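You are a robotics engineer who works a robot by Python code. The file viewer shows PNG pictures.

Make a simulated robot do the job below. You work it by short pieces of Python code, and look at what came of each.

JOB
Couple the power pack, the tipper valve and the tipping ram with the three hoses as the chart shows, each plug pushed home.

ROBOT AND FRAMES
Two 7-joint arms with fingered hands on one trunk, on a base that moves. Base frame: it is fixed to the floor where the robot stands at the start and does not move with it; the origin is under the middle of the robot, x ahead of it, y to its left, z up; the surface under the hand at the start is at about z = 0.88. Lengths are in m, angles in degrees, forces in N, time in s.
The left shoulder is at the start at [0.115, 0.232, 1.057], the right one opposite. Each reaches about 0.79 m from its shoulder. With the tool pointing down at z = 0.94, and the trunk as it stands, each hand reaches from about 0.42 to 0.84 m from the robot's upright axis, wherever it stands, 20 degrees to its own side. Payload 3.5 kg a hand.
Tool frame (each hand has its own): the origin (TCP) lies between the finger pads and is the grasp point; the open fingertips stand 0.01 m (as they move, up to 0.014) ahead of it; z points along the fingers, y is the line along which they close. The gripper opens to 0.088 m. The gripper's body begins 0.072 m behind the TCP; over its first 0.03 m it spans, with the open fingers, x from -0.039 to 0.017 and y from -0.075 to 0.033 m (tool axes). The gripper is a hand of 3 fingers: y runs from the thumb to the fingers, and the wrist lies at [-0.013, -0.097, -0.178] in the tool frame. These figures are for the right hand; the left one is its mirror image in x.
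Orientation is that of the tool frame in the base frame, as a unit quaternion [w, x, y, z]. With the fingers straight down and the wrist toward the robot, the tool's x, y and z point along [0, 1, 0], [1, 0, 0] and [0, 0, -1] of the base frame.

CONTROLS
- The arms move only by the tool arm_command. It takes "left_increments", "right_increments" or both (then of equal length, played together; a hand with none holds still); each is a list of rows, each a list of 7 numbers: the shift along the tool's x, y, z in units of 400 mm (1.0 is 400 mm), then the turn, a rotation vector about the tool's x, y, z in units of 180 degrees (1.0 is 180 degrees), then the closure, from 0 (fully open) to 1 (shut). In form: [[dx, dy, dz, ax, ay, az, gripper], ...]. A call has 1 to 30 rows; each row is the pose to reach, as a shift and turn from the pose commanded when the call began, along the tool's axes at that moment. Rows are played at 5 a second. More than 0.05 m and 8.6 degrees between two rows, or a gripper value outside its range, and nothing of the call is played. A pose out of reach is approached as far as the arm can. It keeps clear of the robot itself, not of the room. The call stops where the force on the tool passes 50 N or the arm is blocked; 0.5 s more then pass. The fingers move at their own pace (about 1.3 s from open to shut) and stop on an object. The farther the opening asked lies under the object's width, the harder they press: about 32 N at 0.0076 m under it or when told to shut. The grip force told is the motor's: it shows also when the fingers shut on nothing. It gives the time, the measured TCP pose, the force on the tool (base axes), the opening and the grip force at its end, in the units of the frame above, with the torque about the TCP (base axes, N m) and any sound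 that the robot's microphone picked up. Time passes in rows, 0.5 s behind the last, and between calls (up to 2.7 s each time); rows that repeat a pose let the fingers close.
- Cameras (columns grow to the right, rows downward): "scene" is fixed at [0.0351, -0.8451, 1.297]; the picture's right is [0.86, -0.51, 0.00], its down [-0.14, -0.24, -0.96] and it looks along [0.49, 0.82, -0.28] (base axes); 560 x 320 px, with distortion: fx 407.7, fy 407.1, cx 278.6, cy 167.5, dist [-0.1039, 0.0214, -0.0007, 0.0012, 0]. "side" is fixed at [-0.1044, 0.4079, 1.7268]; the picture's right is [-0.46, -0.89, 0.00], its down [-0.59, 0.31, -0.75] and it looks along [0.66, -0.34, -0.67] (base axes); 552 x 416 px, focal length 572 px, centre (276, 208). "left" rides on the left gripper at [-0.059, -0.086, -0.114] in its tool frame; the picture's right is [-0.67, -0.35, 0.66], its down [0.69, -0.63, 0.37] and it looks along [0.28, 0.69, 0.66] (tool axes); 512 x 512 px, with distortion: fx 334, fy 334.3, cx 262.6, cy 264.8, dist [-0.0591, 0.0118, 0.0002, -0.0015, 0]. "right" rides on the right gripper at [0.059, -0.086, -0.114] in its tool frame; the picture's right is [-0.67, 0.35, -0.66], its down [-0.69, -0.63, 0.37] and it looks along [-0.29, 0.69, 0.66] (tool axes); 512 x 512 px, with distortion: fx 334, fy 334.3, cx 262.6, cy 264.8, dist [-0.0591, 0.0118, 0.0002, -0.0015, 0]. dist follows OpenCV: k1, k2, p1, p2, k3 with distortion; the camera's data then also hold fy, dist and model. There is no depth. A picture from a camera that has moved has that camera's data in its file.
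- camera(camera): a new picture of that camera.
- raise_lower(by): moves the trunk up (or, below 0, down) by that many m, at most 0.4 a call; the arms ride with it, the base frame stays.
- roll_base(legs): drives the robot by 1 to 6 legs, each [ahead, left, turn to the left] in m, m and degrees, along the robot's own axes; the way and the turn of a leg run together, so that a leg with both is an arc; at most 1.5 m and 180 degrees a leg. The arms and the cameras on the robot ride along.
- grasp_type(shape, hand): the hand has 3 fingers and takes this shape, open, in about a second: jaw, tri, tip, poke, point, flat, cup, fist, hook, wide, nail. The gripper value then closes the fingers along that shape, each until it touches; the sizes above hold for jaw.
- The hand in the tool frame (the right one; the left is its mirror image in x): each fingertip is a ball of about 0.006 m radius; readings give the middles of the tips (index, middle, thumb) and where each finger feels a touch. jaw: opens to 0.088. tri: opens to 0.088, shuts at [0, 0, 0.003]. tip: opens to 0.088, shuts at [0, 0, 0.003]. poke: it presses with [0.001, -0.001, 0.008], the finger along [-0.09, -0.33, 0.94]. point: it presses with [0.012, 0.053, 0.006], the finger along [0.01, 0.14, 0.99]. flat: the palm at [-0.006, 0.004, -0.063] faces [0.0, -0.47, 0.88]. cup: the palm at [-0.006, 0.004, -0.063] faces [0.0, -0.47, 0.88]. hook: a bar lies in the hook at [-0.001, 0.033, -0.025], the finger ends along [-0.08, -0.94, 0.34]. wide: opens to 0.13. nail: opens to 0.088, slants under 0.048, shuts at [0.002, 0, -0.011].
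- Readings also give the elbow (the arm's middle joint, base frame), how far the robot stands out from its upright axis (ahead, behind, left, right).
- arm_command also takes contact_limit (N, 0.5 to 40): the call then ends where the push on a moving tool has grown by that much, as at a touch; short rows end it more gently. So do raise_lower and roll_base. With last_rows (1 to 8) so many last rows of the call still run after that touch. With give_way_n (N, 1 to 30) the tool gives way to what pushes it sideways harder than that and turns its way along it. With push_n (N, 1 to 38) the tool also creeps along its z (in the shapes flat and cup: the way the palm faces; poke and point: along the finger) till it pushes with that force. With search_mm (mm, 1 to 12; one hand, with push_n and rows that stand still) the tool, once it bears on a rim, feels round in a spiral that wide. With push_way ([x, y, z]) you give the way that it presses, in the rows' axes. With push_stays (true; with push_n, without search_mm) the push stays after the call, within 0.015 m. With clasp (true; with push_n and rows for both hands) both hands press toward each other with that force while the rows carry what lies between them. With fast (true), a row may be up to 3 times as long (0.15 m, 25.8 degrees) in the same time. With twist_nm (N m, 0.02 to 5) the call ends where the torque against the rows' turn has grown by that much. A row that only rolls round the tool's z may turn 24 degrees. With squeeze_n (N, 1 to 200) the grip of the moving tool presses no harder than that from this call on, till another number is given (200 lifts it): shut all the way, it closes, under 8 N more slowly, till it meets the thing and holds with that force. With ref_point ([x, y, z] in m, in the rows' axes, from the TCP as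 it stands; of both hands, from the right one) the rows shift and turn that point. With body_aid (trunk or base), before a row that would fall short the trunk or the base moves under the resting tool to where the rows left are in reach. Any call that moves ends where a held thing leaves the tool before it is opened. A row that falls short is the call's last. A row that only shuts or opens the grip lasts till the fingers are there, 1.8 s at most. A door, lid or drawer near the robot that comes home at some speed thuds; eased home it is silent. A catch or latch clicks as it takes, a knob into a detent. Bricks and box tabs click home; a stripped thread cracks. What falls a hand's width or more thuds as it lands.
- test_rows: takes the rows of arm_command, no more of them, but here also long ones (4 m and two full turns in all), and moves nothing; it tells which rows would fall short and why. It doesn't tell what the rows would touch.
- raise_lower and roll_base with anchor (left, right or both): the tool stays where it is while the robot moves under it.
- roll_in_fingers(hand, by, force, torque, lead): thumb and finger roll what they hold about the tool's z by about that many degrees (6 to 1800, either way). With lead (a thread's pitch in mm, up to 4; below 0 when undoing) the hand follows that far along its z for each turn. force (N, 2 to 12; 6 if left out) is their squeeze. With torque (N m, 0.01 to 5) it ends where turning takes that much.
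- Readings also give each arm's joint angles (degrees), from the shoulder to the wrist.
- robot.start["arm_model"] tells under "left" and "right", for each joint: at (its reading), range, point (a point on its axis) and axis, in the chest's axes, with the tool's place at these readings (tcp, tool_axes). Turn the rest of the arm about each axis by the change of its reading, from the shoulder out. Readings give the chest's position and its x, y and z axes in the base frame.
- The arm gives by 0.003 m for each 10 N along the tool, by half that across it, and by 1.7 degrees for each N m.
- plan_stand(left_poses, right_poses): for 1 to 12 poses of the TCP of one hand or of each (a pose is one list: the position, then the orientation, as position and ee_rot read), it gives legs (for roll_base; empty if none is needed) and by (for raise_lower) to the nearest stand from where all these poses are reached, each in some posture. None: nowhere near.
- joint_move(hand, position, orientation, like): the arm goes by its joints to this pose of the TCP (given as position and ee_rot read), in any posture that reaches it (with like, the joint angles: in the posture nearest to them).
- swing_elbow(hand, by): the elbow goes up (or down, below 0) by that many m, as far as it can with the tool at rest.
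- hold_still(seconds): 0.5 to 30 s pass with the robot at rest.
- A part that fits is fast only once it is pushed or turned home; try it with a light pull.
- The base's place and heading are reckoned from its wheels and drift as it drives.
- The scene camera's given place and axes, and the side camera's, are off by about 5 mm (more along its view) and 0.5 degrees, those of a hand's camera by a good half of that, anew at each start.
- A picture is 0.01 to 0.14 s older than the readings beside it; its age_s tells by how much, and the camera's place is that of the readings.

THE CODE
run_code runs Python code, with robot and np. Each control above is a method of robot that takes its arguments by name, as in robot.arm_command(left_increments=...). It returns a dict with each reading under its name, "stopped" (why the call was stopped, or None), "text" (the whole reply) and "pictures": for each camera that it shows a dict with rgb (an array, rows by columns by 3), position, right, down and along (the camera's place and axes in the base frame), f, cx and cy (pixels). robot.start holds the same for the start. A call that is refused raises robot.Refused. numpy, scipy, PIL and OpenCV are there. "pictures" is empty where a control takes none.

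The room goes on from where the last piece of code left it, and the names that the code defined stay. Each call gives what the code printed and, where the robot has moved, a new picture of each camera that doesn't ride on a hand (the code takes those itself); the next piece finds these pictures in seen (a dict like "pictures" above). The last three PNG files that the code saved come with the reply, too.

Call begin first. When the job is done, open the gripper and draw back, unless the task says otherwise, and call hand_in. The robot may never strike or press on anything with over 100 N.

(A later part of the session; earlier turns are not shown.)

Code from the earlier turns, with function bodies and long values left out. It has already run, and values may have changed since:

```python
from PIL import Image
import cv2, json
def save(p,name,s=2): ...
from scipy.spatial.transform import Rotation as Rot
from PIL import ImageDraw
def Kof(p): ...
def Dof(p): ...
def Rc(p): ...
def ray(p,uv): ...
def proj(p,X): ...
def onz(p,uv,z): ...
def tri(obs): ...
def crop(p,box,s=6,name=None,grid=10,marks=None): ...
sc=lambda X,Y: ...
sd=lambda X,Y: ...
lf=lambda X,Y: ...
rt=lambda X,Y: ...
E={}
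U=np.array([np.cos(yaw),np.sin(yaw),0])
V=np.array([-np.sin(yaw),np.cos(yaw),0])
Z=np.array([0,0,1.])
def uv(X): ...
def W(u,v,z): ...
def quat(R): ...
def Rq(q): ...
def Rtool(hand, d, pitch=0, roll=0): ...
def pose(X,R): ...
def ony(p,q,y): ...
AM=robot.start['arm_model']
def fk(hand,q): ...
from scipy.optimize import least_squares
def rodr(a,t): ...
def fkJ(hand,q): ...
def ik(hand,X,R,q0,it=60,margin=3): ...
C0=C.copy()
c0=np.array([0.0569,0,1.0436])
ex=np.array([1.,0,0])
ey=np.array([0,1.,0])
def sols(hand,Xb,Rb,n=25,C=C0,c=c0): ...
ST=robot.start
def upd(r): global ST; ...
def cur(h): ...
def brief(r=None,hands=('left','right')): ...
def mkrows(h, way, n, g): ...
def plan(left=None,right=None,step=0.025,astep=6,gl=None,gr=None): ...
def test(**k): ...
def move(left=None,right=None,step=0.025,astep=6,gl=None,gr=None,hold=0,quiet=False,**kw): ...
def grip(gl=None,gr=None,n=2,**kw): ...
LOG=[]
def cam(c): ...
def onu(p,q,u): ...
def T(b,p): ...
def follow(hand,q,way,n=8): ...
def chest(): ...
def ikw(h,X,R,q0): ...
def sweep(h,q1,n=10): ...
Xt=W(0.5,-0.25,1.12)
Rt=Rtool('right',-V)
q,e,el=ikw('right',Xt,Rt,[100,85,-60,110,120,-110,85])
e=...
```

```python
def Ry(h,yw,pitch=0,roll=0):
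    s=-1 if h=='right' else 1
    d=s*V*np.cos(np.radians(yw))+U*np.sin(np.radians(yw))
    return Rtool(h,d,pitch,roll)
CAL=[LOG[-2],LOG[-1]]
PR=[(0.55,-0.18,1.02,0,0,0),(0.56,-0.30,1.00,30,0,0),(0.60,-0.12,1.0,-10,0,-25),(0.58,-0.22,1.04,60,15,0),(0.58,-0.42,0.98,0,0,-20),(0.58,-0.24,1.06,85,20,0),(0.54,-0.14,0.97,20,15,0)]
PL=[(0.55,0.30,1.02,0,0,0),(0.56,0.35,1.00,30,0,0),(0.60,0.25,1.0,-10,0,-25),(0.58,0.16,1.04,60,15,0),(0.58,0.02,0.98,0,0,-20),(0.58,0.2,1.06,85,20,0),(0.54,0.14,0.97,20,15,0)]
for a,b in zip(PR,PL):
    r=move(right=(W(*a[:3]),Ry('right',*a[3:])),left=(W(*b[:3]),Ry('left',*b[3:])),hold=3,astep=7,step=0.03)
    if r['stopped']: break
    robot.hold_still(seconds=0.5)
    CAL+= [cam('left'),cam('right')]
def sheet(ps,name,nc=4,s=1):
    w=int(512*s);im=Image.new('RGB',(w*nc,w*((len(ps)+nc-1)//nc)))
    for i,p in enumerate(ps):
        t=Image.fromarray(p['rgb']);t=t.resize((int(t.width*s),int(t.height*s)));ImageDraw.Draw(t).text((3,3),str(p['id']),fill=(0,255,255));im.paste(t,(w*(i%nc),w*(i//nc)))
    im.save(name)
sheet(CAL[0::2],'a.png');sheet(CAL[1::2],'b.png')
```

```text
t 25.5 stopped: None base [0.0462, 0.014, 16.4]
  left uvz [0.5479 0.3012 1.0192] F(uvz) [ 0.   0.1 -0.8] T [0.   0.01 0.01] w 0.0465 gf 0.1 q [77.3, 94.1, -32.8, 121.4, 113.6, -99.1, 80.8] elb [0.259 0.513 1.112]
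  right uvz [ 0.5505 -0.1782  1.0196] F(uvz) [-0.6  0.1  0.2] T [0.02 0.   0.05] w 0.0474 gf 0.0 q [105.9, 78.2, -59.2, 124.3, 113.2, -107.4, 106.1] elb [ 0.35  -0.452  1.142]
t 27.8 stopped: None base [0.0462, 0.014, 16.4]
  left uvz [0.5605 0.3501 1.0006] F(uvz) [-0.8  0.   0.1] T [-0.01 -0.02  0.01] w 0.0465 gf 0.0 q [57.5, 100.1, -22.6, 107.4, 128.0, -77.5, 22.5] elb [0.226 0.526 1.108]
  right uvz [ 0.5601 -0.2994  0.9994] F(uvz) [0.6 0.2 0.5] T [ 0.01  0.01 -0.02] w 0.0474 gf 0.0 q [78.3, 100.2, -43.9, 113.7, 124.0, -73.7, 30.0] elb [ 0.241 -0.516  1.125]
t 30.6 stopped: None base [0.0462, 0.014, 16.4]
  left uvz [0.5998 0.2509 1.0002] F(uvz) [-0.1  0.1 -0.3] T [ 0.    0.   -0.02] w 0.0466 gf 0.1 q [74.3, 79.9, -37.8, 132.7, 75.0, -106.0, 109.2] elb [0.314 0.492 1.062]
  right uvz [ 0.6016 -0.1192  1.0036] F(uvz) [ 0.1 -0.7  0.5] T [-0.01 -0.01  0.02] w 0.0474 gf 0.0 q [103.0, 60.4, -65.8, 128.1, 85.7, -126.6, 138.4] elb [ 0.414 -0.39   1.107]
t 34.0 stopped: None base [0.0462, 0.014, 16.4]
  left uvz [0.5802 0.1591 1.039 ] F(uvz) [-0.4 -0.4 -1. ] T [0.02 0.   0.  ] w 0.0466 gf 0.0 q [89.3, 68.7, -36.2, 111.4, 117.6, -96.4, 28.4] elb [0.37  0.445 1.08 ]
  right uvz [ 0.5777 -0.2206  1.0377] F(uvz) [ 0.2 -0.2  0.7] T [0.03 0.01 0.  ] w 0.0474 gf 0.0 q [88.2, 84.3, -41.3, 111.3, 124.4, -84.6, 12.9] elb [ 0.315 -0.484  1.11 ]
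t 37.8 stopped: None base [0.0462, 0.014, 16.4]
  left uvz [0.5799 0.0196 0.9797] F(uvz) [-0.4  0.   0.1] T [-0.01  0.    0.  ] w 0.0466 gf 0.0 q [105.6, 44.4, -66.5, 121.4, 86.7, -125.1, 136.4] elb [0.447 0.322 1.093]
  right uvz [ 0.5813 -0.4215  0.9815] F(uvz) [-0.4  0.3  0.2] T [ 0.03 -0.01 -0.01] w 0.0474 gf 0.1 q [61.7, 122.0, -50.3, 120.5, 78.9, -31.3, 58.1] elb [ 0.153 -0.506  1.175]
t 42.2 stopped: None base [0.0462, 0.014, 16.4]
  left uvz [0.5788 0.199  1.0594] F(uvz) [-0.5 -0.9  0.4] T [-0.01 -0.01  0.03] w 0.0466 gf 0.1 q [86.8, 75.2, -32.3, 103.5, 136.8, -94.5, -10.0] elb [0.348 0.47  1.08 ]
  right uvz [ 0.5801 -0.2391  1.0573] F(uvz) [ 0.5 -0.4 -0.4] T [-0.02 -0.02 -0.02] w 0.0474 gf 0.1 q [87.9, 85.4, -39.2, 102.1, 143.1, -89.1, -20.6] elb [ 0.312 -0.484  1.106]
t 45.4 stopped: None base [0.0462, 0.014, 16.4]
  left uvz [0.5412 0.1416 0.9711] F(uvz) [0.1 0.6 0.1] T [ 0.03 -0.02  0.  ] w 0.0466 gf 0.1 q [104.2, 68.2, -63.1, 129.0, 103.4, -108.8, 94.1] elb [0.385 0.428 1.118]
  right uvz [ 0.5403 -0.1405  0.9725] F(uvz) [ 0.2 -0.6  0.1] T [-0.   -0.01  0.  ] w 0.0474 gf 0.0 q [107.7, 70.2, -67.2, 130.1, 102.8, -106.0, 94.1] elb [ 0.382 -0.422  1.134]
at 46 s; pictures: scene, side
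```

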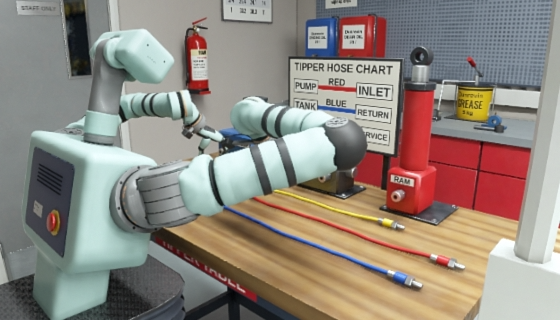

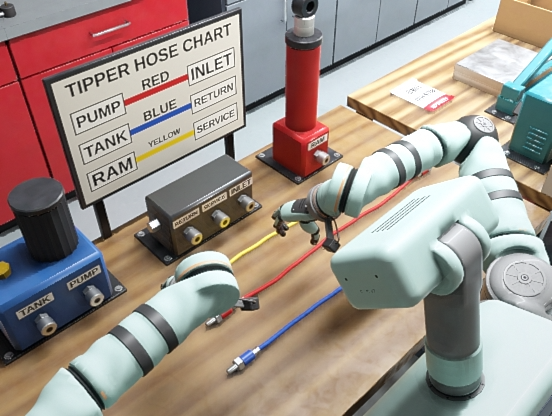

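View /workdir/runs/start0/a.png

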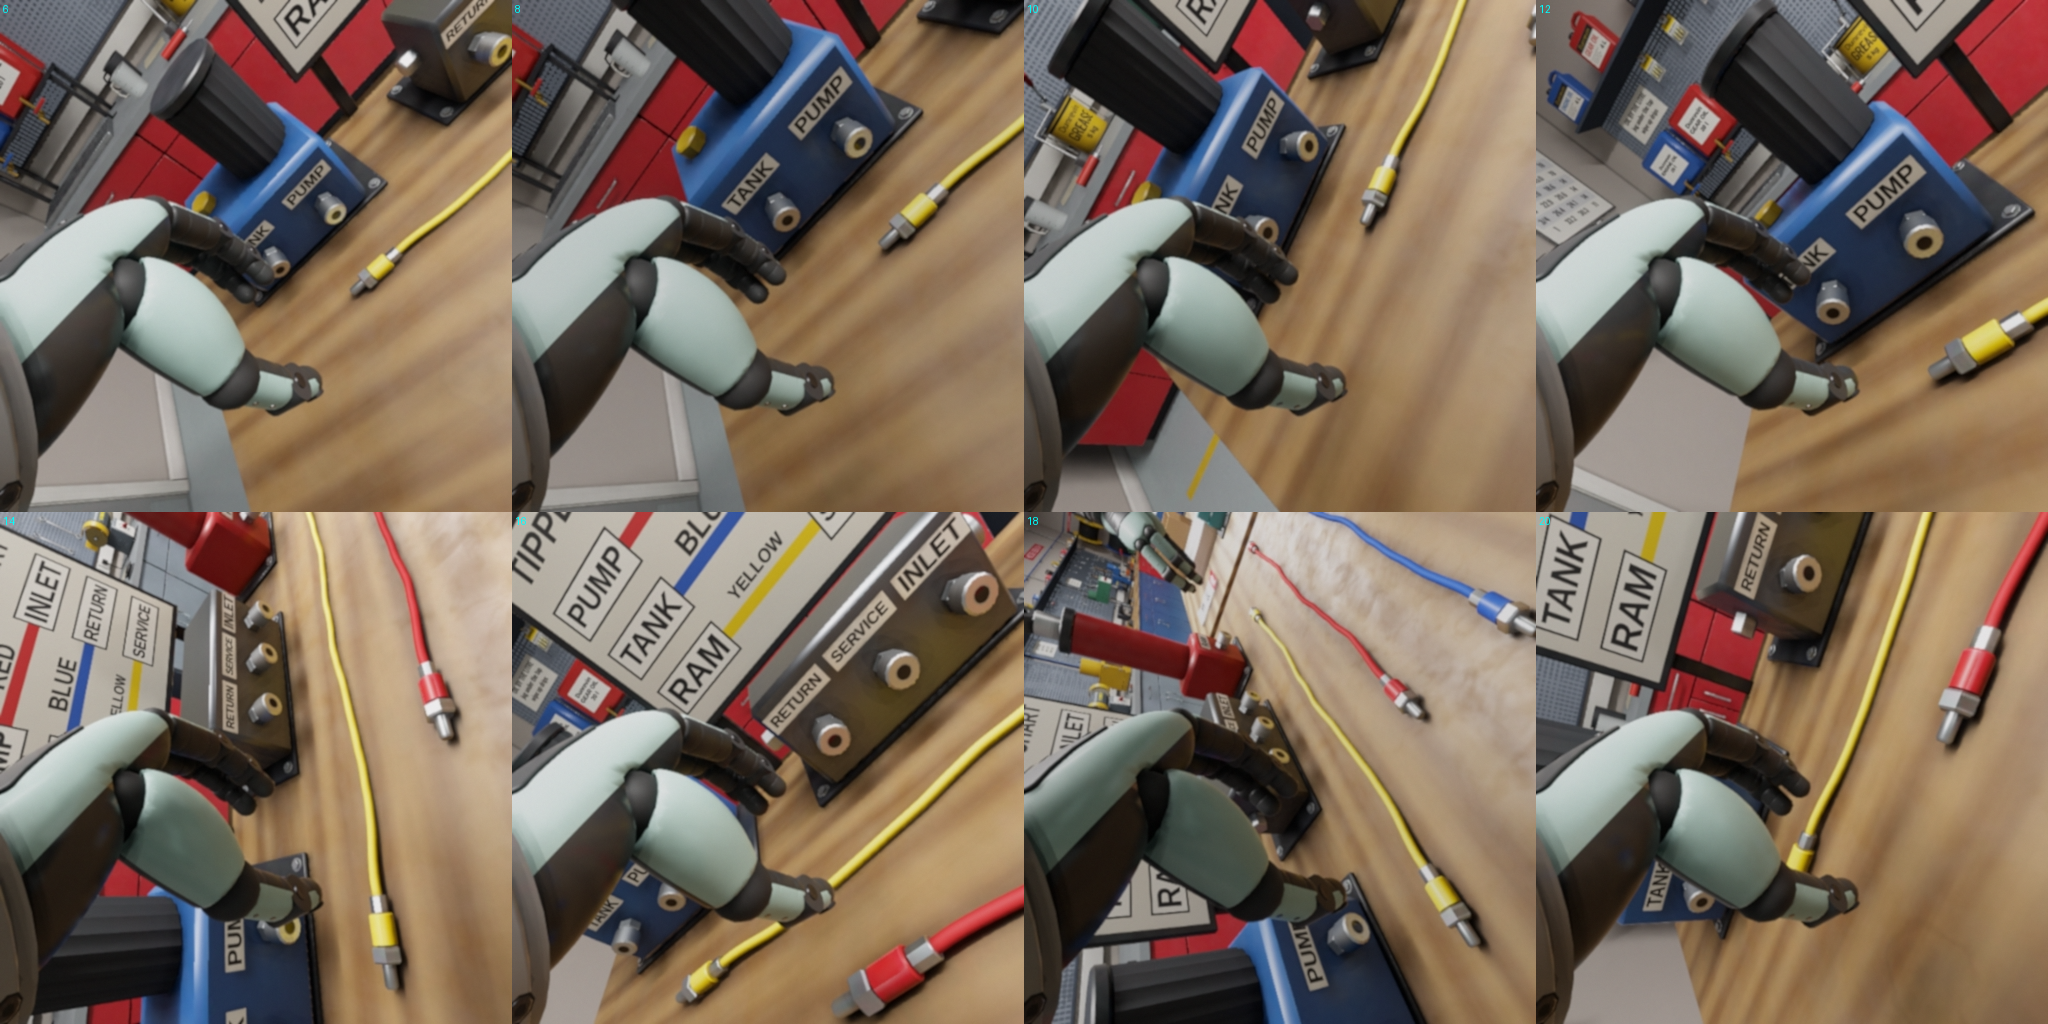

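View /workdir/runs/start0/b.png

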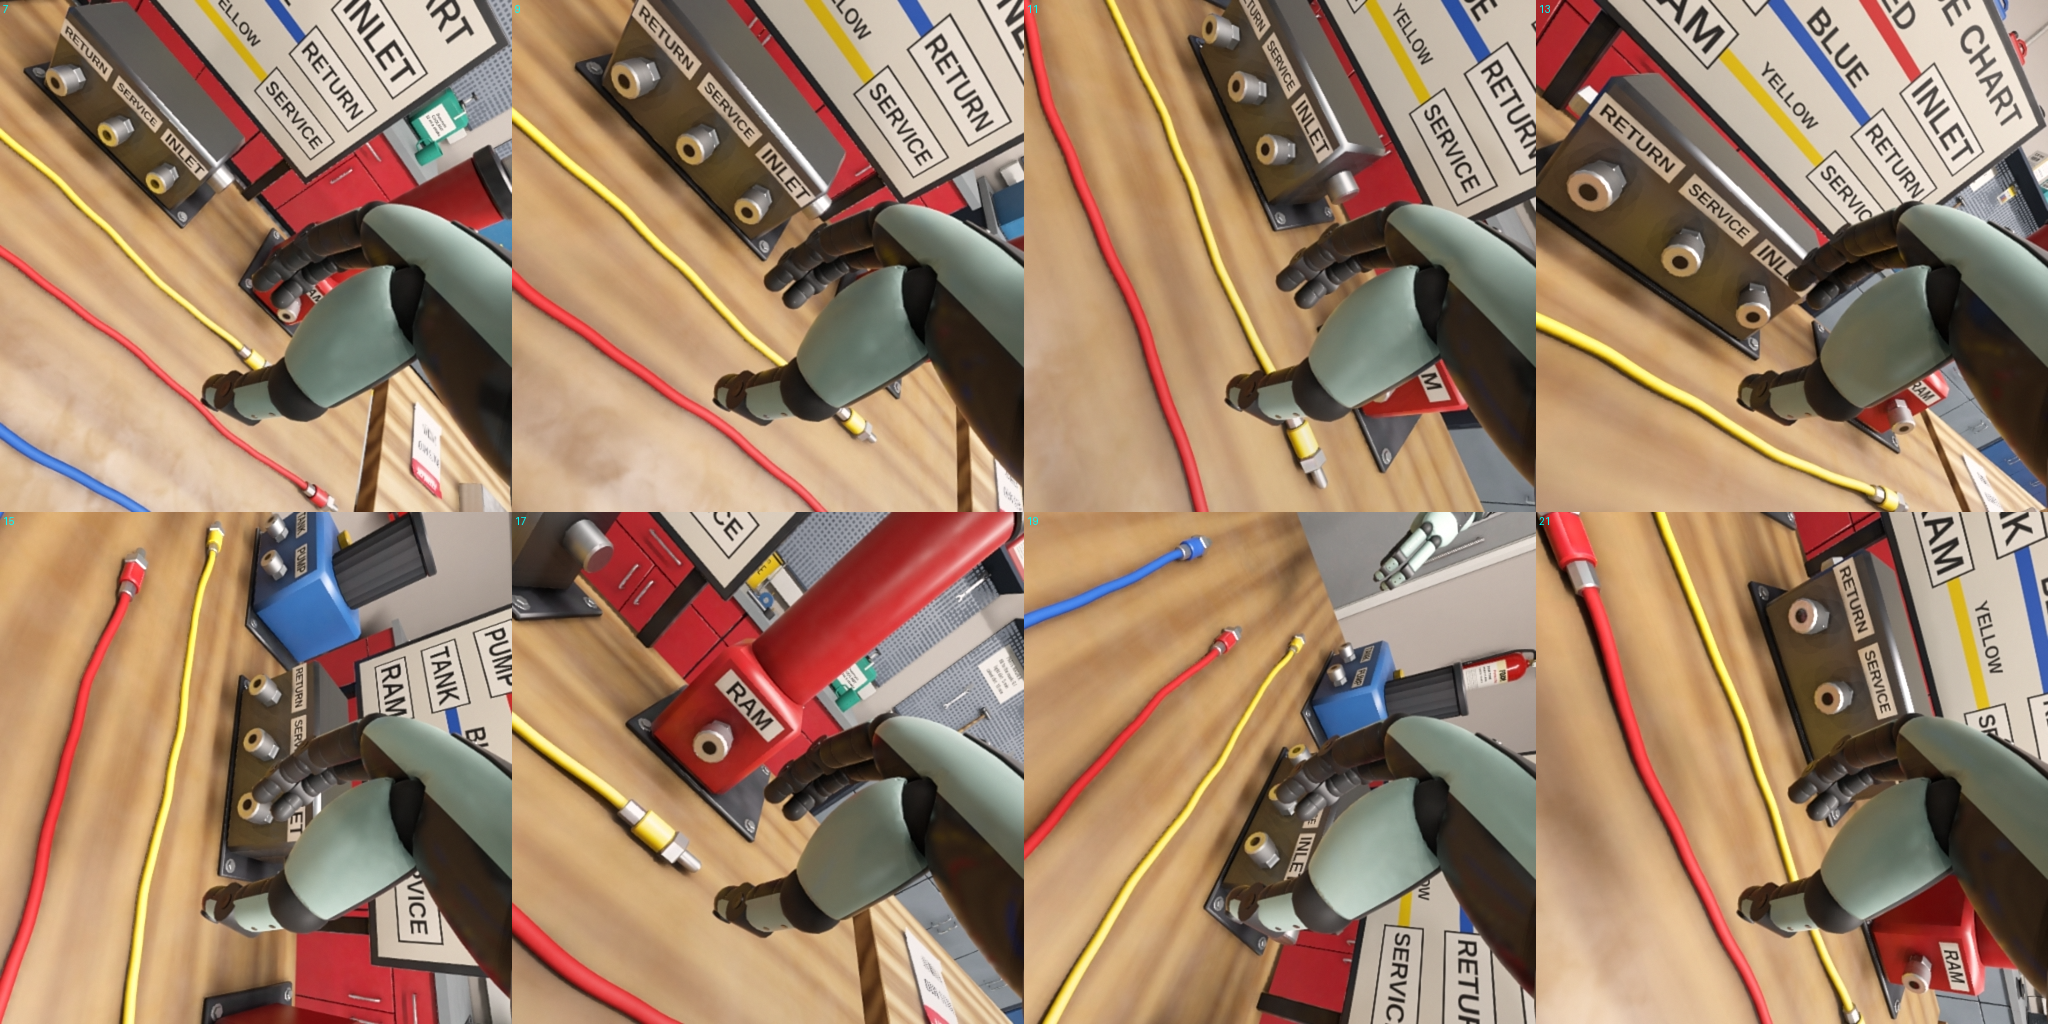

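```python
from scipy import ndimage as ndi
PORT={k:W(*v) for k,v in dict(TANK=(0.6925,0.293,0.945),PUMP=(0.692,0.205,0.945),RETURN=(0.692,-0.014,0.944),SERVICE=(0.692,-0.0846,0.944),INLET=(0.692,-0.154,0.944),RAM=(0.692,-0.385,0.943)).items()}
HE={'left':np.zeros(6),'right':np.zeros(6),'side':np.zeros(6),'scene':np.zeros(6)}
def cor(p,he=None):
    he=HE[p['cam']] if he is None else he
    R=Rc(p);R2=R@Rot.from_rotvec(he[3:]).as_matrix()
    q=dict(p);q['position']=np.array(p['position'])+R@he[:3];q['right'],q['down'],q['along']=R2.T;return q
def patch(p,X,a,b,half=0.022,res=0.0002,half2=None):
    n=int(round(half/res));m=int(round((half2 or half)/res))
    g=np.arange(-n,n+1)*res;g2=np.arange(-m,m+1)*res
    pts=X+g[None,:,None]*a+g2[:,None,None]*b
    px=proj(p,pts.reshape(-1,3)).reshape(len(g2),len(g),2).astype(np.float32)
    return cv2.remap(p['rgb'],px[...,0],px[...,1],cv2.INTER_CUBIC)
def findport(p,X,search=0.008,r0=0.005):
    Y=(X-p['position'])@Rc(p)
    if Y[2]<0.03 or abs(Y[0]/Y[2])>0.9 or abs(Y[1]/Y[2])>0.9: return None
    u=proj(p,X);H,Wd=p['rgb'].shape[:2]
    if not(8<u[0]<Wd-8 and 8<u[1]<H-8): return None
    res=0.0002;im=patch(p,X,-V,-Z);g=im.astype(np.float32).max(2);n=g.shape[0]//2
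    g=np.log(g+15)
    yy,xx=np.mgrid[-50:51,-50:51]*res;rr=np.hypot(xx,yy)
    k=((rr>r0+0.001)&(rr<r0+0.004)).astype(np.float32);k/=k.sum();d=(rr<r0-0.0005).astype(np.float32);k-=d/d.sum()
    s=cv2.filter2D(g,-1,k);yy,xx=np.mgrid[-n:n+1,-n:n+1]*res;s[np.hypot(xx,yy)>search]=-9
    iy,ix=np.unravel_index(s.argmax(),s.shape);c=np.array([ix,iy],float)
    gs=ndi.gaussian_filter(im.astype(np.float32).mean(2),1.5)
    for it in range(2):
        th=np.linspace(0,2*np.pi,48,endpoint=False);rs=np.arange(12,40,0.25)
        prof=ndi.map_coordinates(gs,[c[1]+np.outer(np.sin(th),rs),c[0]+np.outer(np.cos(th),rs)],order=1)
        re=rs[np.gradient(prof,axis=1).argmax(1)];pts=c+np.c_[np.cos(th),np.sin(th)]*re[:,None]
        f=least_squares(lambda x:np.hypot(*(pts-x[:2]).T)-x[2],[*c,25],loss='soft_l1');c=f.x[:2]
    Xn=X-V*(c[0]-n)*res-Z*(c[1]-n)*res
    im=im.copy();cv2.circle(im,(int(round(c[0])),int(round(c[1]))),int(round(f.x[2])),(0,255,0),1)
    return dict(px=proj(p,Xn),X=Xn,score=float(s.max()),r=f.x[2]*res,rms=float(np.std(f.fun)*res),im=im)
def tiles(ims,labels,name,nc=9):
    h,w=ims[0].shape[:2];o=Image.new('RGB',(w*min(nc,len(ims)),h*((len(ims)+nc-1)//nc)))
    for i,(a,l) in enumerate(zip(ims,labels)):
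        t=Image.fromarray(a);ImageDraw.Draw(t).text((2,2),l,fill=(0,255,255));o.paste(t,(w*(i%nc),h*(i//nc)))
    o.save(name)
DET=[]
for p in CAL:
    for k,X in PORT.items():
        d=findport(cor(p),X)
        if d and d['score']>0.5: d['p']=p;d['k']=k;DET.append(d)
tiles([d['im'] for d in DET],[f"{i} {d['p']['id']} {d['k']} s{d['score']:.2f} r{d['r']*1e3:.1f} e{d['rms']*1e3:.2f}" for i,d in enumerate(DET)],'c.png',8)
```

```text
at 46 s; pictures: c.png
```

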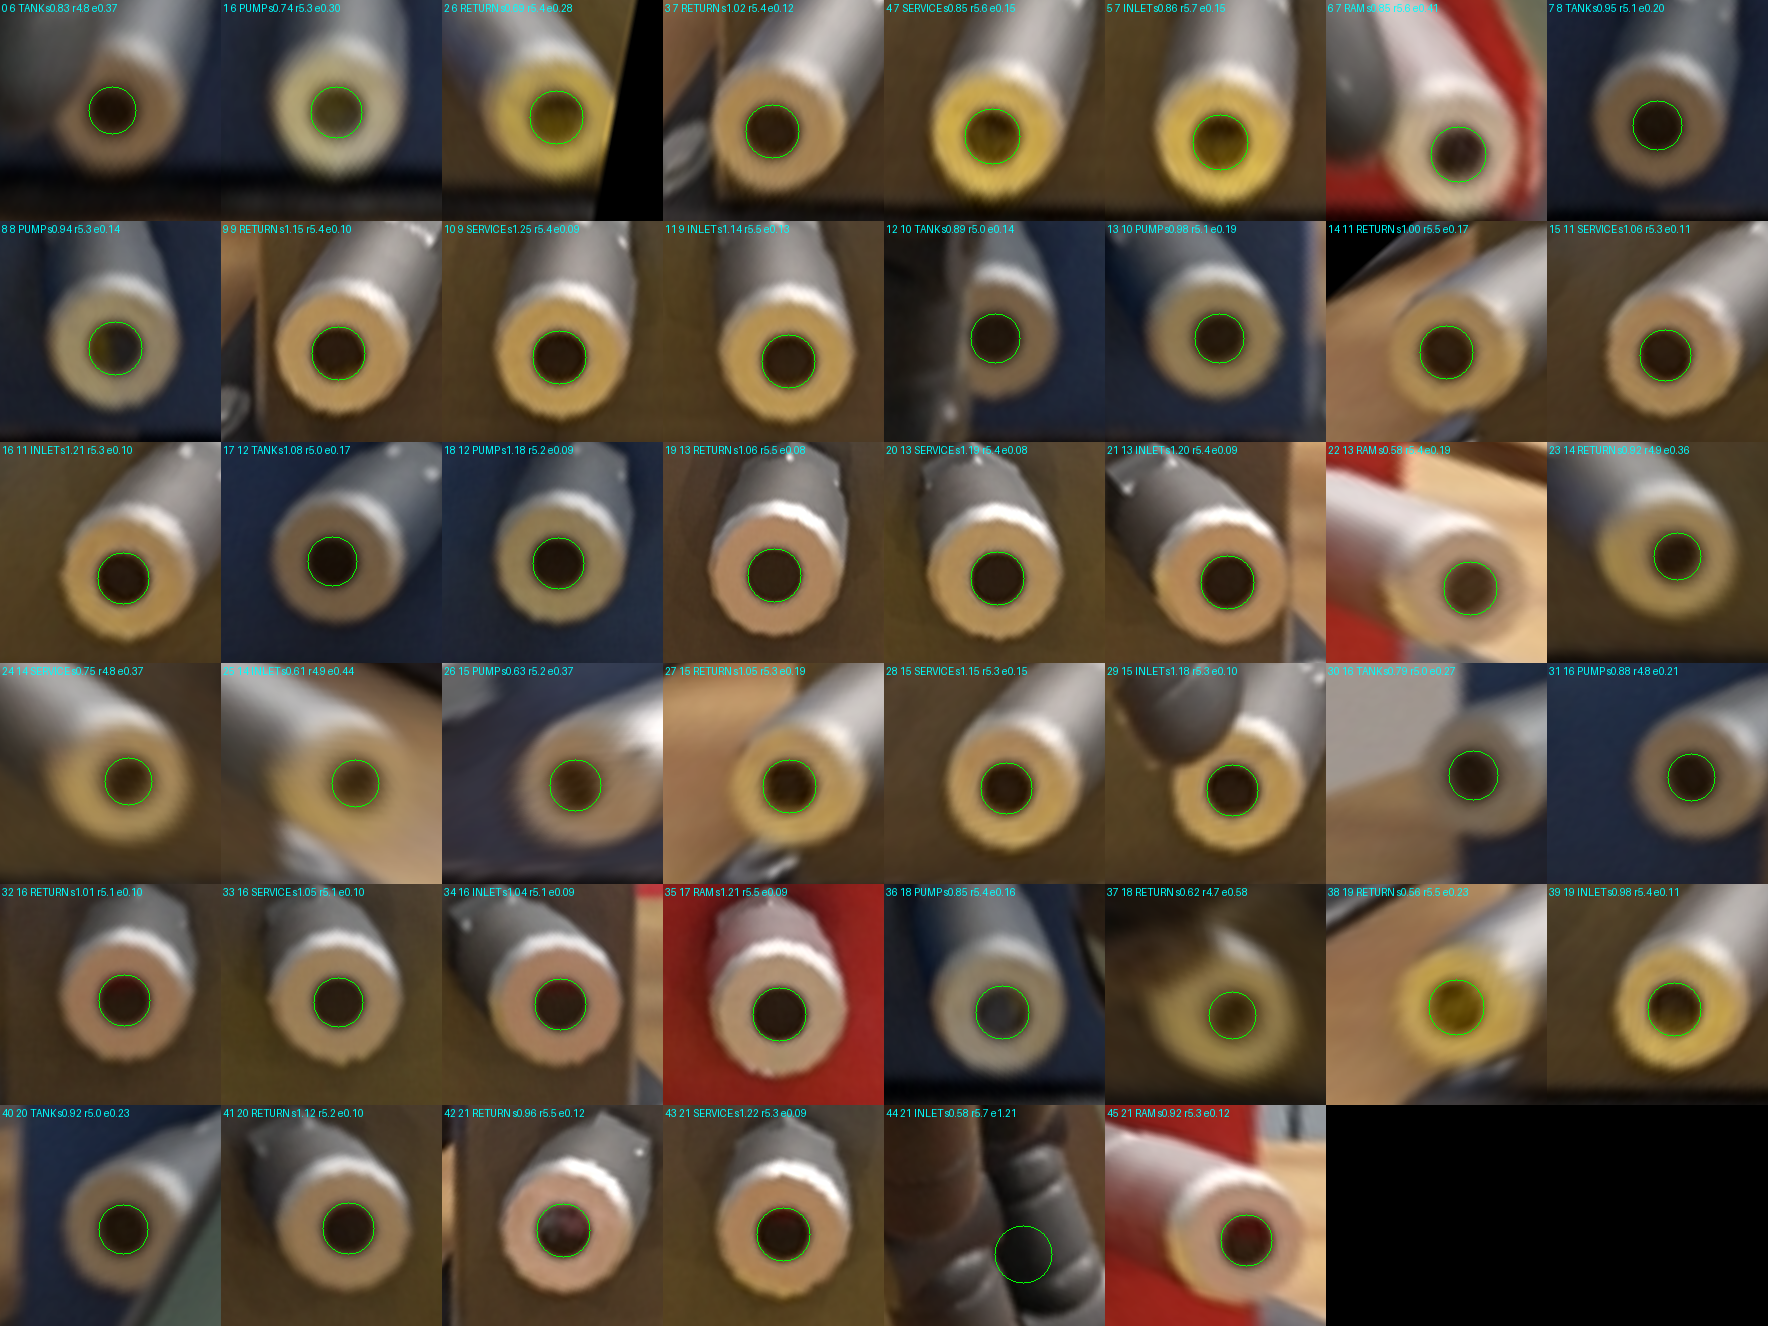

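```python
D=[d for d in DET if d['rms']<0.0005]
keys=list(PORT)
def resid(x):
    he={'left':x[0:6],'right':x[6:12]};Xs={k:x[12+3*i:15+3*i] for i,k in enumerate(keys)}
    out=[]
    for d in D:
        p=cor(d['p'],he[d['p']['cam']]);o,r=ray(p,d['px']);e=Xs[d['k']]-o;e=e-(e@r)*r
        out+=list(Rc(p).T[:2]@e/0.0004)
    out+=list(x[0:3]/0.003)+list(x[3:6]/0.005)+list(x[6:9]/0.003)+list(x[9:12]/0.005)
    return np.array(out)
f=least_squares(resid,np.r_[np.zeros(12),np.concatenate([PORT[k] for k in keys])],loss='soft_l1',x_scale=0.001)
x=f.x;sd_=np.sqrt(np.diag(np.linalg.inv(f.jac.T@f.jac)))
print('left',x[:3],np.degrees(x[3:6]),sd_[:6]);print('right',x[6:9],np.degrees(x[9:12]),sd_[6:12])
for i,k in enumerate(keys): print(k,uv(x[12+3*i:15+3*i]),sd_[12+3*i:15+3*i])
print('rms mm',np.std(f.fun[:-12])*0.4)
print([(d['p']['id'],d['k'][:3],round(float(np.hypot(*f.fun[2*i:2*i+2])*0.4),1)) for i,d in enumerate(D)])
HE['left']=x[:6];HE['right']=x[6:12]
for i,k in enumerate(keys): PORT[k]=x[12+3*i:15+3*i]
```

```text
left [-0.0023  0.0002 -0.0014] [-0.3484  0.4068 -0.1352] [0.001  0.0008 0.0007 0.0021 0.0024 0.0015]
right [ 0.0006 -0.0021  0.0008] [ 0.0735  0.1136 -0.2423] [0.0009 0.0008 0.0008 0.0021 0.0021 0.0014]
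TANK [0.6939 0.2951 0.9405] [0.0008 0.0007 0.0009]
PUMP [0.6934 0.2051 0.941 ] [0.0008 0.0005 0.0009]
RETURN [ 0.6913 -0.0152  0.9424] [0.0005 0.0004 0.0007]
SERVICE [ 0.6916 -0.085   0.942 ] [0.0005 0.0004 0.0007]
INLET [ 0.6915 -0.1551  0.9419] [0.0005 0.0004 0.0007]
RAM [ 0.6903 -0.3849  0.9418] [0.001  0.0005 0.001 ]
rms mm 0.4776898782800858
[(6, 'TAN', 0.3), (6, 'PUM', 0.3), (6, 'RET', 0.3), (7, 'RET', 0.4), (7, 'SER', 0.3), (7, 'INL', 0.5), (7, 'RAM', 0.7), (8, 'TAN', 0.9), (8, 'PUM', 1.0), (9, 'RET', 0.5), (9, 'SER', 0.7), (9, 'INL', 0.7), (10, 'TAN', 1.4), (10, 'PUM', 0.9), (11, 'RET', 1.0), (11, 'SER', 1.0), (11, 'INL', 0.9), (12, 'TAN', 0.5), (12, 'PUM', 0.2), (13, 'RET', 0.7), (13, 'SER', 0.4), (13, 'INL', 0.3), (13, 'RAM', 0.3), (14, 'RET', 1.3), (14, 'SER', 0.8), (14, 'INL', 0.6), (15, 'PUM', 1.1), (15, 'RET', 0.3), (15, 'SER', 0.3), (15, 'INL', 0.5), (16, 'TAN', 1.3), (16, 'PUM', 1.2), (16, 'RET', 0.4), (16, 'SER', 0.2), (16, 'INL', 0.2), (17, 'RAM', 0.8), (18, 'PUM', 0.6), (19, 'RET', 0.2), (19, 'INL', 0.4), (20, 'TAN', 0.1), (20, 'RET', 0.4), (21, 'RET', 0.4), (21, 'SER', 0.4), (21, 'RAM', 0.4)]
at 46 s; pictures: none, as the robot has not moved
```

```python
def topview(p,X,half=0.05,half2=0.025,res=0.0002,a=None,b=None):
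    a=-V if a is None else a;b=-U if b is None else b
    im=patch(cor(p),X,a,b,half,res,half2).copy();h,w=im.shape[:2]
    for i in range(-int(half*100),int(half*100)+1):
        x=int(round(w//2+i*0.01/res));cv2.line(im,(x,h-8),(x,h),(0,255,255),1);cv2.line(im,(x,h//2-2),(x,h//2+2),(0,255,0),1)
    for i in range(-int(half2*100),int(half2*100)+1):
        y=int(round(h//2+i*0.01/res));cv2.line(im,(0,y),(8,y),(0,255,255),1)
    return im
ims=[];lb=[]
for k,ids in [('yLbody',[8,10,12,14,18,6]),('yRbody',[17,11,9]),('rLbody',[14,16,20])]:
    X=E[k].copy();X[2]=0.893
    for i in ids: ims.append(topview(LOG[i],X));lb.append(f'{k} {i}')
tiles(ims,lb,'c.png',3)
```

```text
at 46 s; pictures: c.png
```

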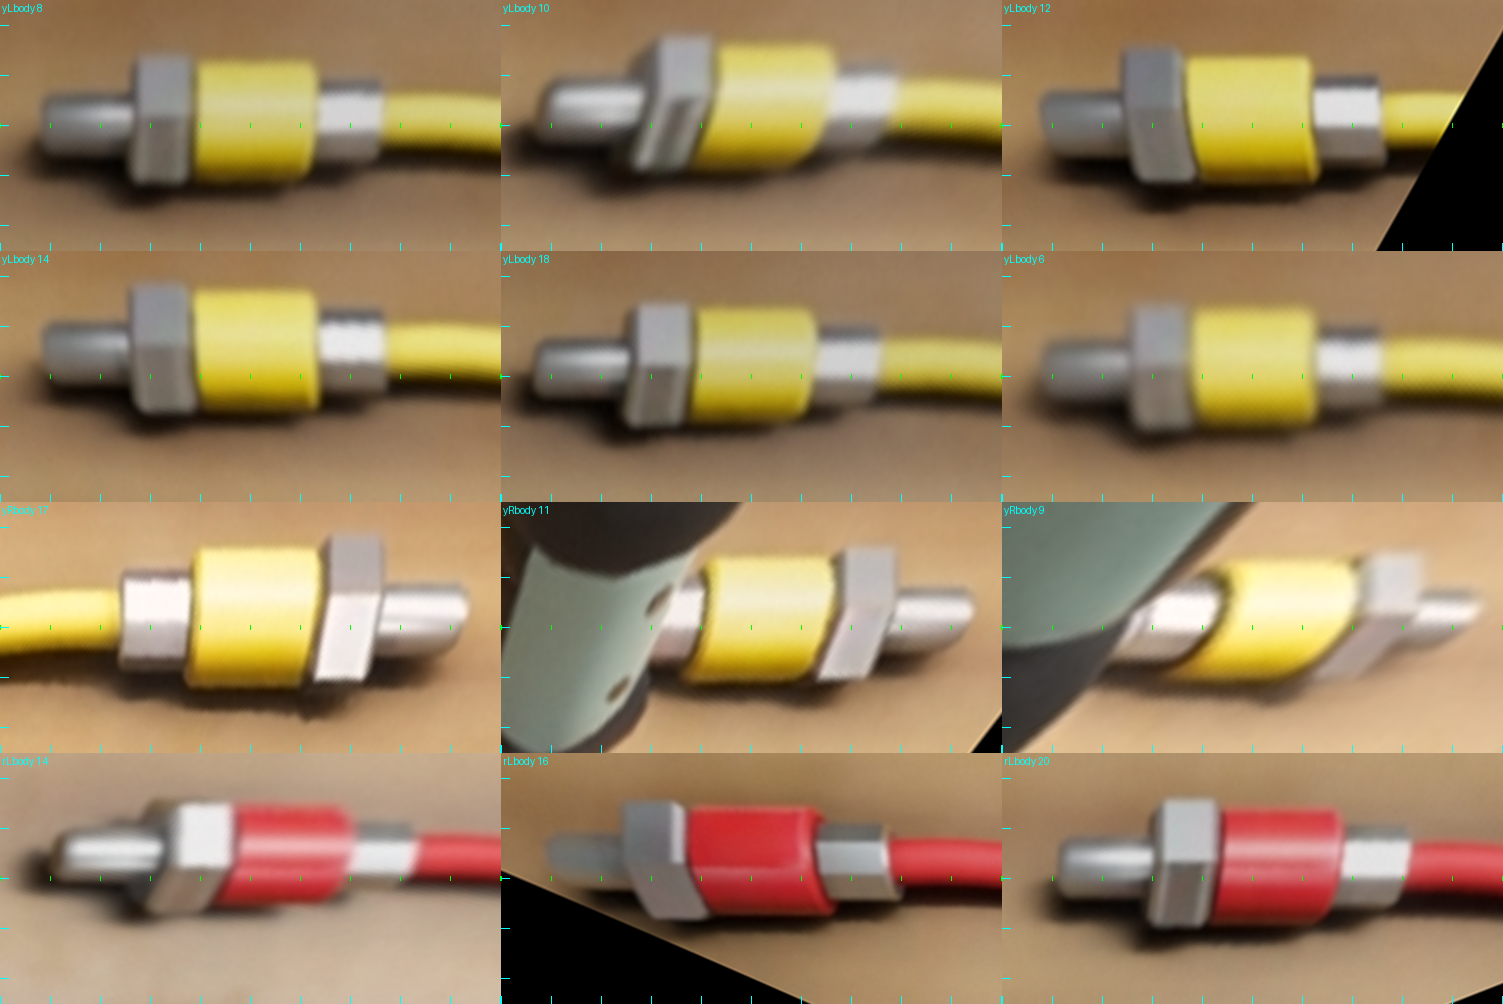

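```python
move(right=(W(0.58,-0.16,0.95),Ry('right',0)),left=(W(0.58,0.02,0.98),Ry('left',80,0,-20)),gr=0.55,hold=3,astep=7)
pl=cam('left');save(pl,'left.png')
X,R=cur('right')
im=patch(cor(pl),X-0.06*R[:,2],R[:,1],R[:,2],0.12,0.0003,0.09).copy();h,w=im.shape[:2]
for i in range(-11,12):
    x=int(round(w//2+i*0.01/0.0003));cv2.line(im,(x,0),(x,h),(0,255,255) if i else (0,255,0),1) if i%2==0 else None
for i in range(-8,9,2):
    y=int(round(h//2+i*0.01/0.0003));cv2.line(im,(0,y),(w,y),(0,255,255) if i!=6 else (0,255,0),1)
Image.fromarray(im).save('a.png')
```

```text
t 48.7 stopped: None base [0.0462, 0.014, 16.4]
  left uvz [0.5793 0.0187 0.9789] F(uvz) [-0.1 -0.4 -0.1] T [-0.02 -0.01 -0.02] w 0.0466 gf 0.0 q [79.6, 49.9, -36.6, 102.1, 118.9, -71.7, 1.6] elb [0.418 0.385 0.989]
  right uvz [ 0.5796 -0.1604  0.9484] F(uvz) [ 0.3 -0.8  0.1] T [-0.02 -0.    0.02] w 0.0393 gf 0.1 q [101.4, 73.1, -67.0, 122.8, 98.3, -98.1, 106.1] elb [ 0.372 -0.439  1.112]
at 49 s; pictures: scene, side, left.png, a.png
```

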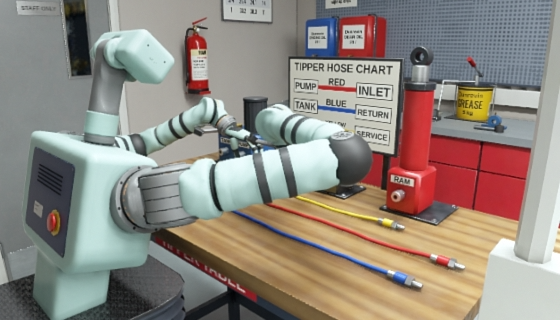

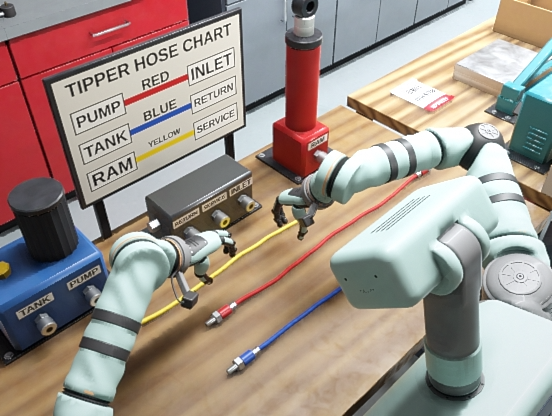

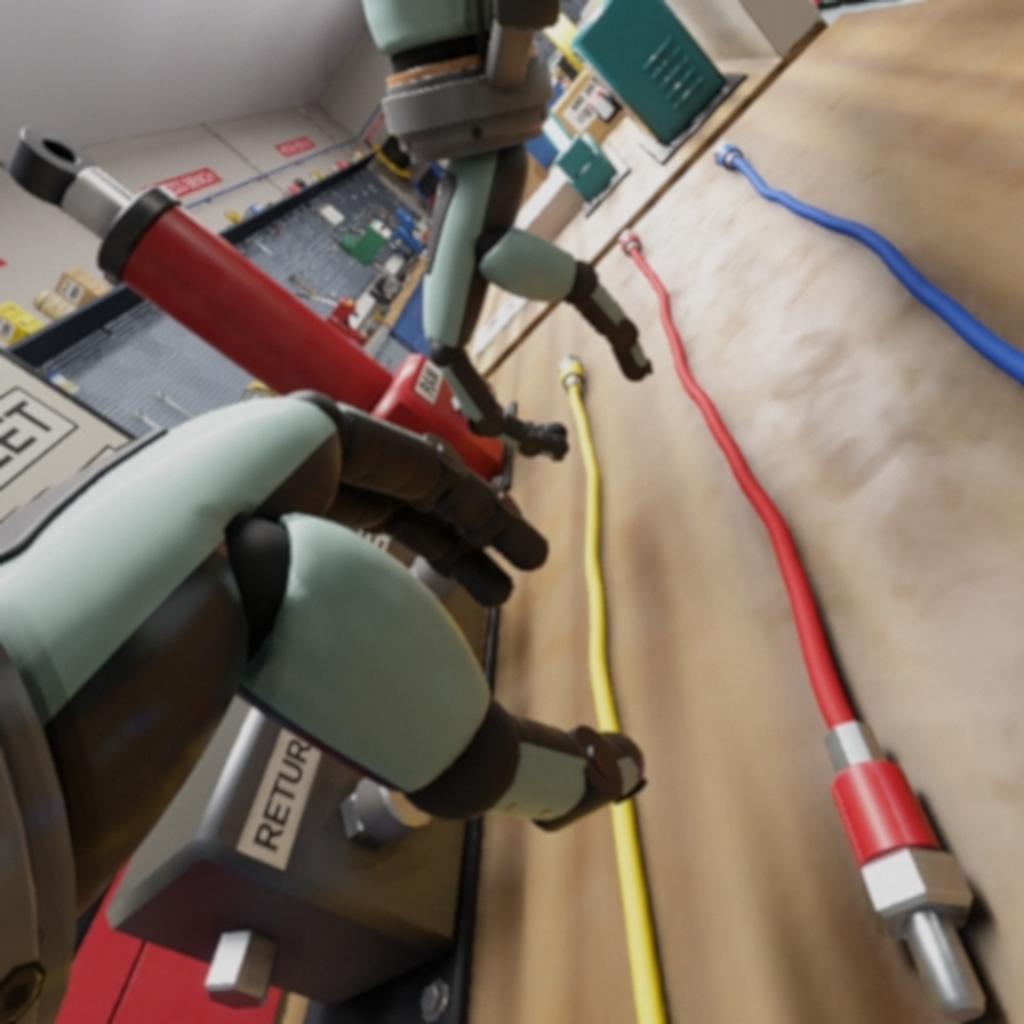

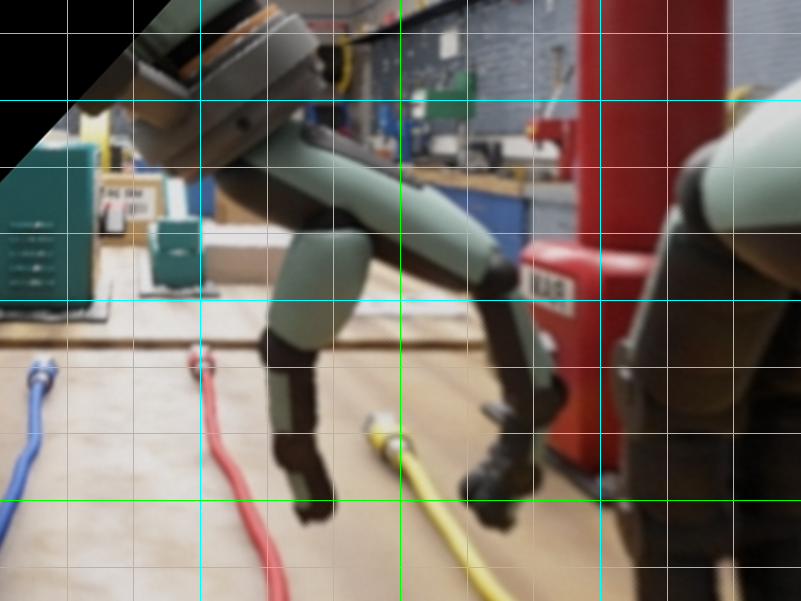

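```python
move(right=(W(0.55,-0.32,1.10),Ry('right',-40,0,-10)),left=(W(0.56,0.25,1.05),Ry('left',0)),hold=3,astep=7,step=0.03)
pa=cam('right');save(pa,'right.png')
pd=cam('side');ps=cam('scene')
for n,q in dict(tealbase=(497,153),tealbase2=(545,176),t2corner=(349,97),t2edge=(520,190)).items(): print(n,uv(onz(pd,q,0.882)))
for q in [(497,240),(484,318),(520,255),(540,10)]:
    o,d=ray(ps,q);print(q,[uv(o+d*t).round(2) for t in (0.3,0.5,0.7)])
```

```text
t 51.9 stopped: None base [0.0462, 0.014, 16.4]
  left uvz [0.5608 0.2496 1.0502] F(uvz) [ 0.2 -0.4  0. ] T [-0.02  0.06 -0.01] w 0.0466 gf 0.0 q [102.3, 87.4, -52.7, 118.4, 117.4, -104.7, 89.6] elb [0.305 0.485 1.139]
  right uvz [ 0.5514 -0.3203  1.1012] F(uvz) [ 0.9 -0.4 -0.5] T [ 0.02 -0.01  0.01] w 0.0393 gf 0.1 q [126.4, 90.6, -75.2, 119.0, 125.5, -134.7, 137.7] elb [ 0.288 -0.475  1.181]
tealbase [ 0.4681 -0.7716  0.882 ]
tealbase2 [ 0.3416 -0.7714  0.882 ]
t2corner [ 0.8979 -0.708   0.882 ]
t2edge [ 0.3564 -0.6811  0.882 ]
(497, 240) [array([ 0.07, -0.77,  1.18]), array([ 0.25, -0.73,  1.1 ]), array([ 0.43, -0.69,  1.02])]
(484, 318) [array([ 0.04, -0.77,  1.13]), array([ 0.21, -0.74,  1.03]), array([ 0.37, -0.71,  0.92])]
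(520, 255) [array([ 0.07, -0.78,  1.17]), array([ 0.25, -0.76,  1.09]), array([ 0.43, -0.73,  1.01])]
(540, 10) [array([ 0.09, -0.77,  1.32]), array([ 0.29, -0.73,  1.34]), array([ 0.48, -0.69,  1.36])]
at 52 s; pictures: scene, side, right.png
```

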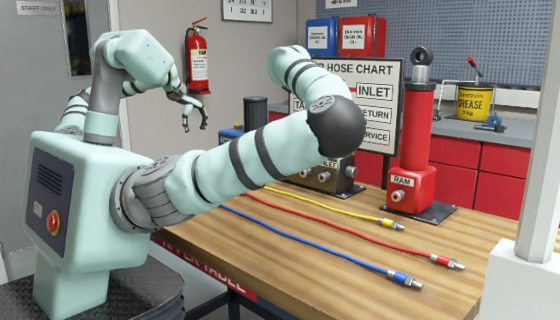

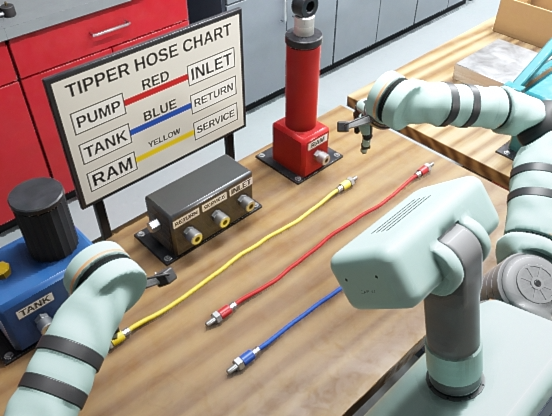

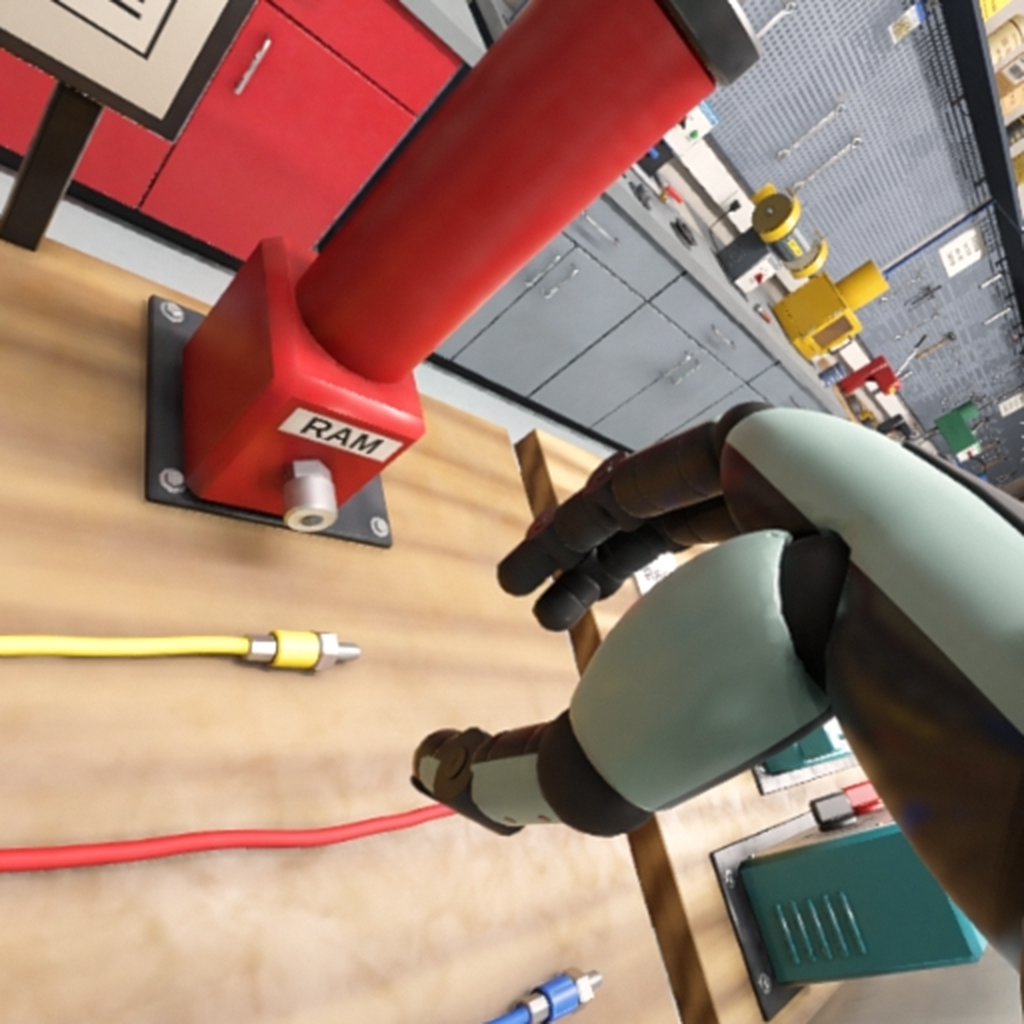

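```python
move(right=(W(0.58,-0.30,1.0),Ry('right',30)),left=(W(0.50,0.02,1.22),Ry('left',100,0,-25)),hold=3,astep=7,step=0.03)
p1=cam('left');save(p1,'a.png')
move(left=(W(0.42,0.0,1.0),Ry('left',100,0,-30)),hold=3,astep=7,step=0.03)
p2=cam('left');save(p2,'b.png')
```

```text
t 55.6 stopped: None base [0.0462, 0.014, 16.4]
  left uvz [0.4995 0.0215 1.2204] F(uvz) [-0.4 -0.2 -0.3] T [-0.    0.02  0.  ] w 0.0466 gf 0.0 q [108.1, 47.5, -27.8, 82.9, 156.8, -99.2, 8.4] elb [0.433 0.339 1.124]
  right uvz [ 0.5816 -0.3001  0.9991] F(uvz) [0. 0. 0.] T [-0.    0.03 -0.02] w 0.0393 gf 0.2 q [94.5, 98.8, -61.7, 110.5, 123.3, -71.3, 28.1] elb [ 0.257 -0.509  1.135]
t 58.7 stopped: stopped in row 10 (left hand): the arm was blocked (forearm on something outside); the commanded pose is now the measured one base [0.0461, 0.014, 16.4]
  left uvz [0.4213 0.0027 1.0065] F(uvz) [-0.3 -0.   0.5] T [-0.   -0.01  0.01] w 0.0466 gf 0.0 q [70.4, 49.5, -26.3, 125.5, 129.2, -70.4, 1.4] elb [0.395 0.401 0.953]
at 59 s; pictures: scene, side, a.png, b.png
```

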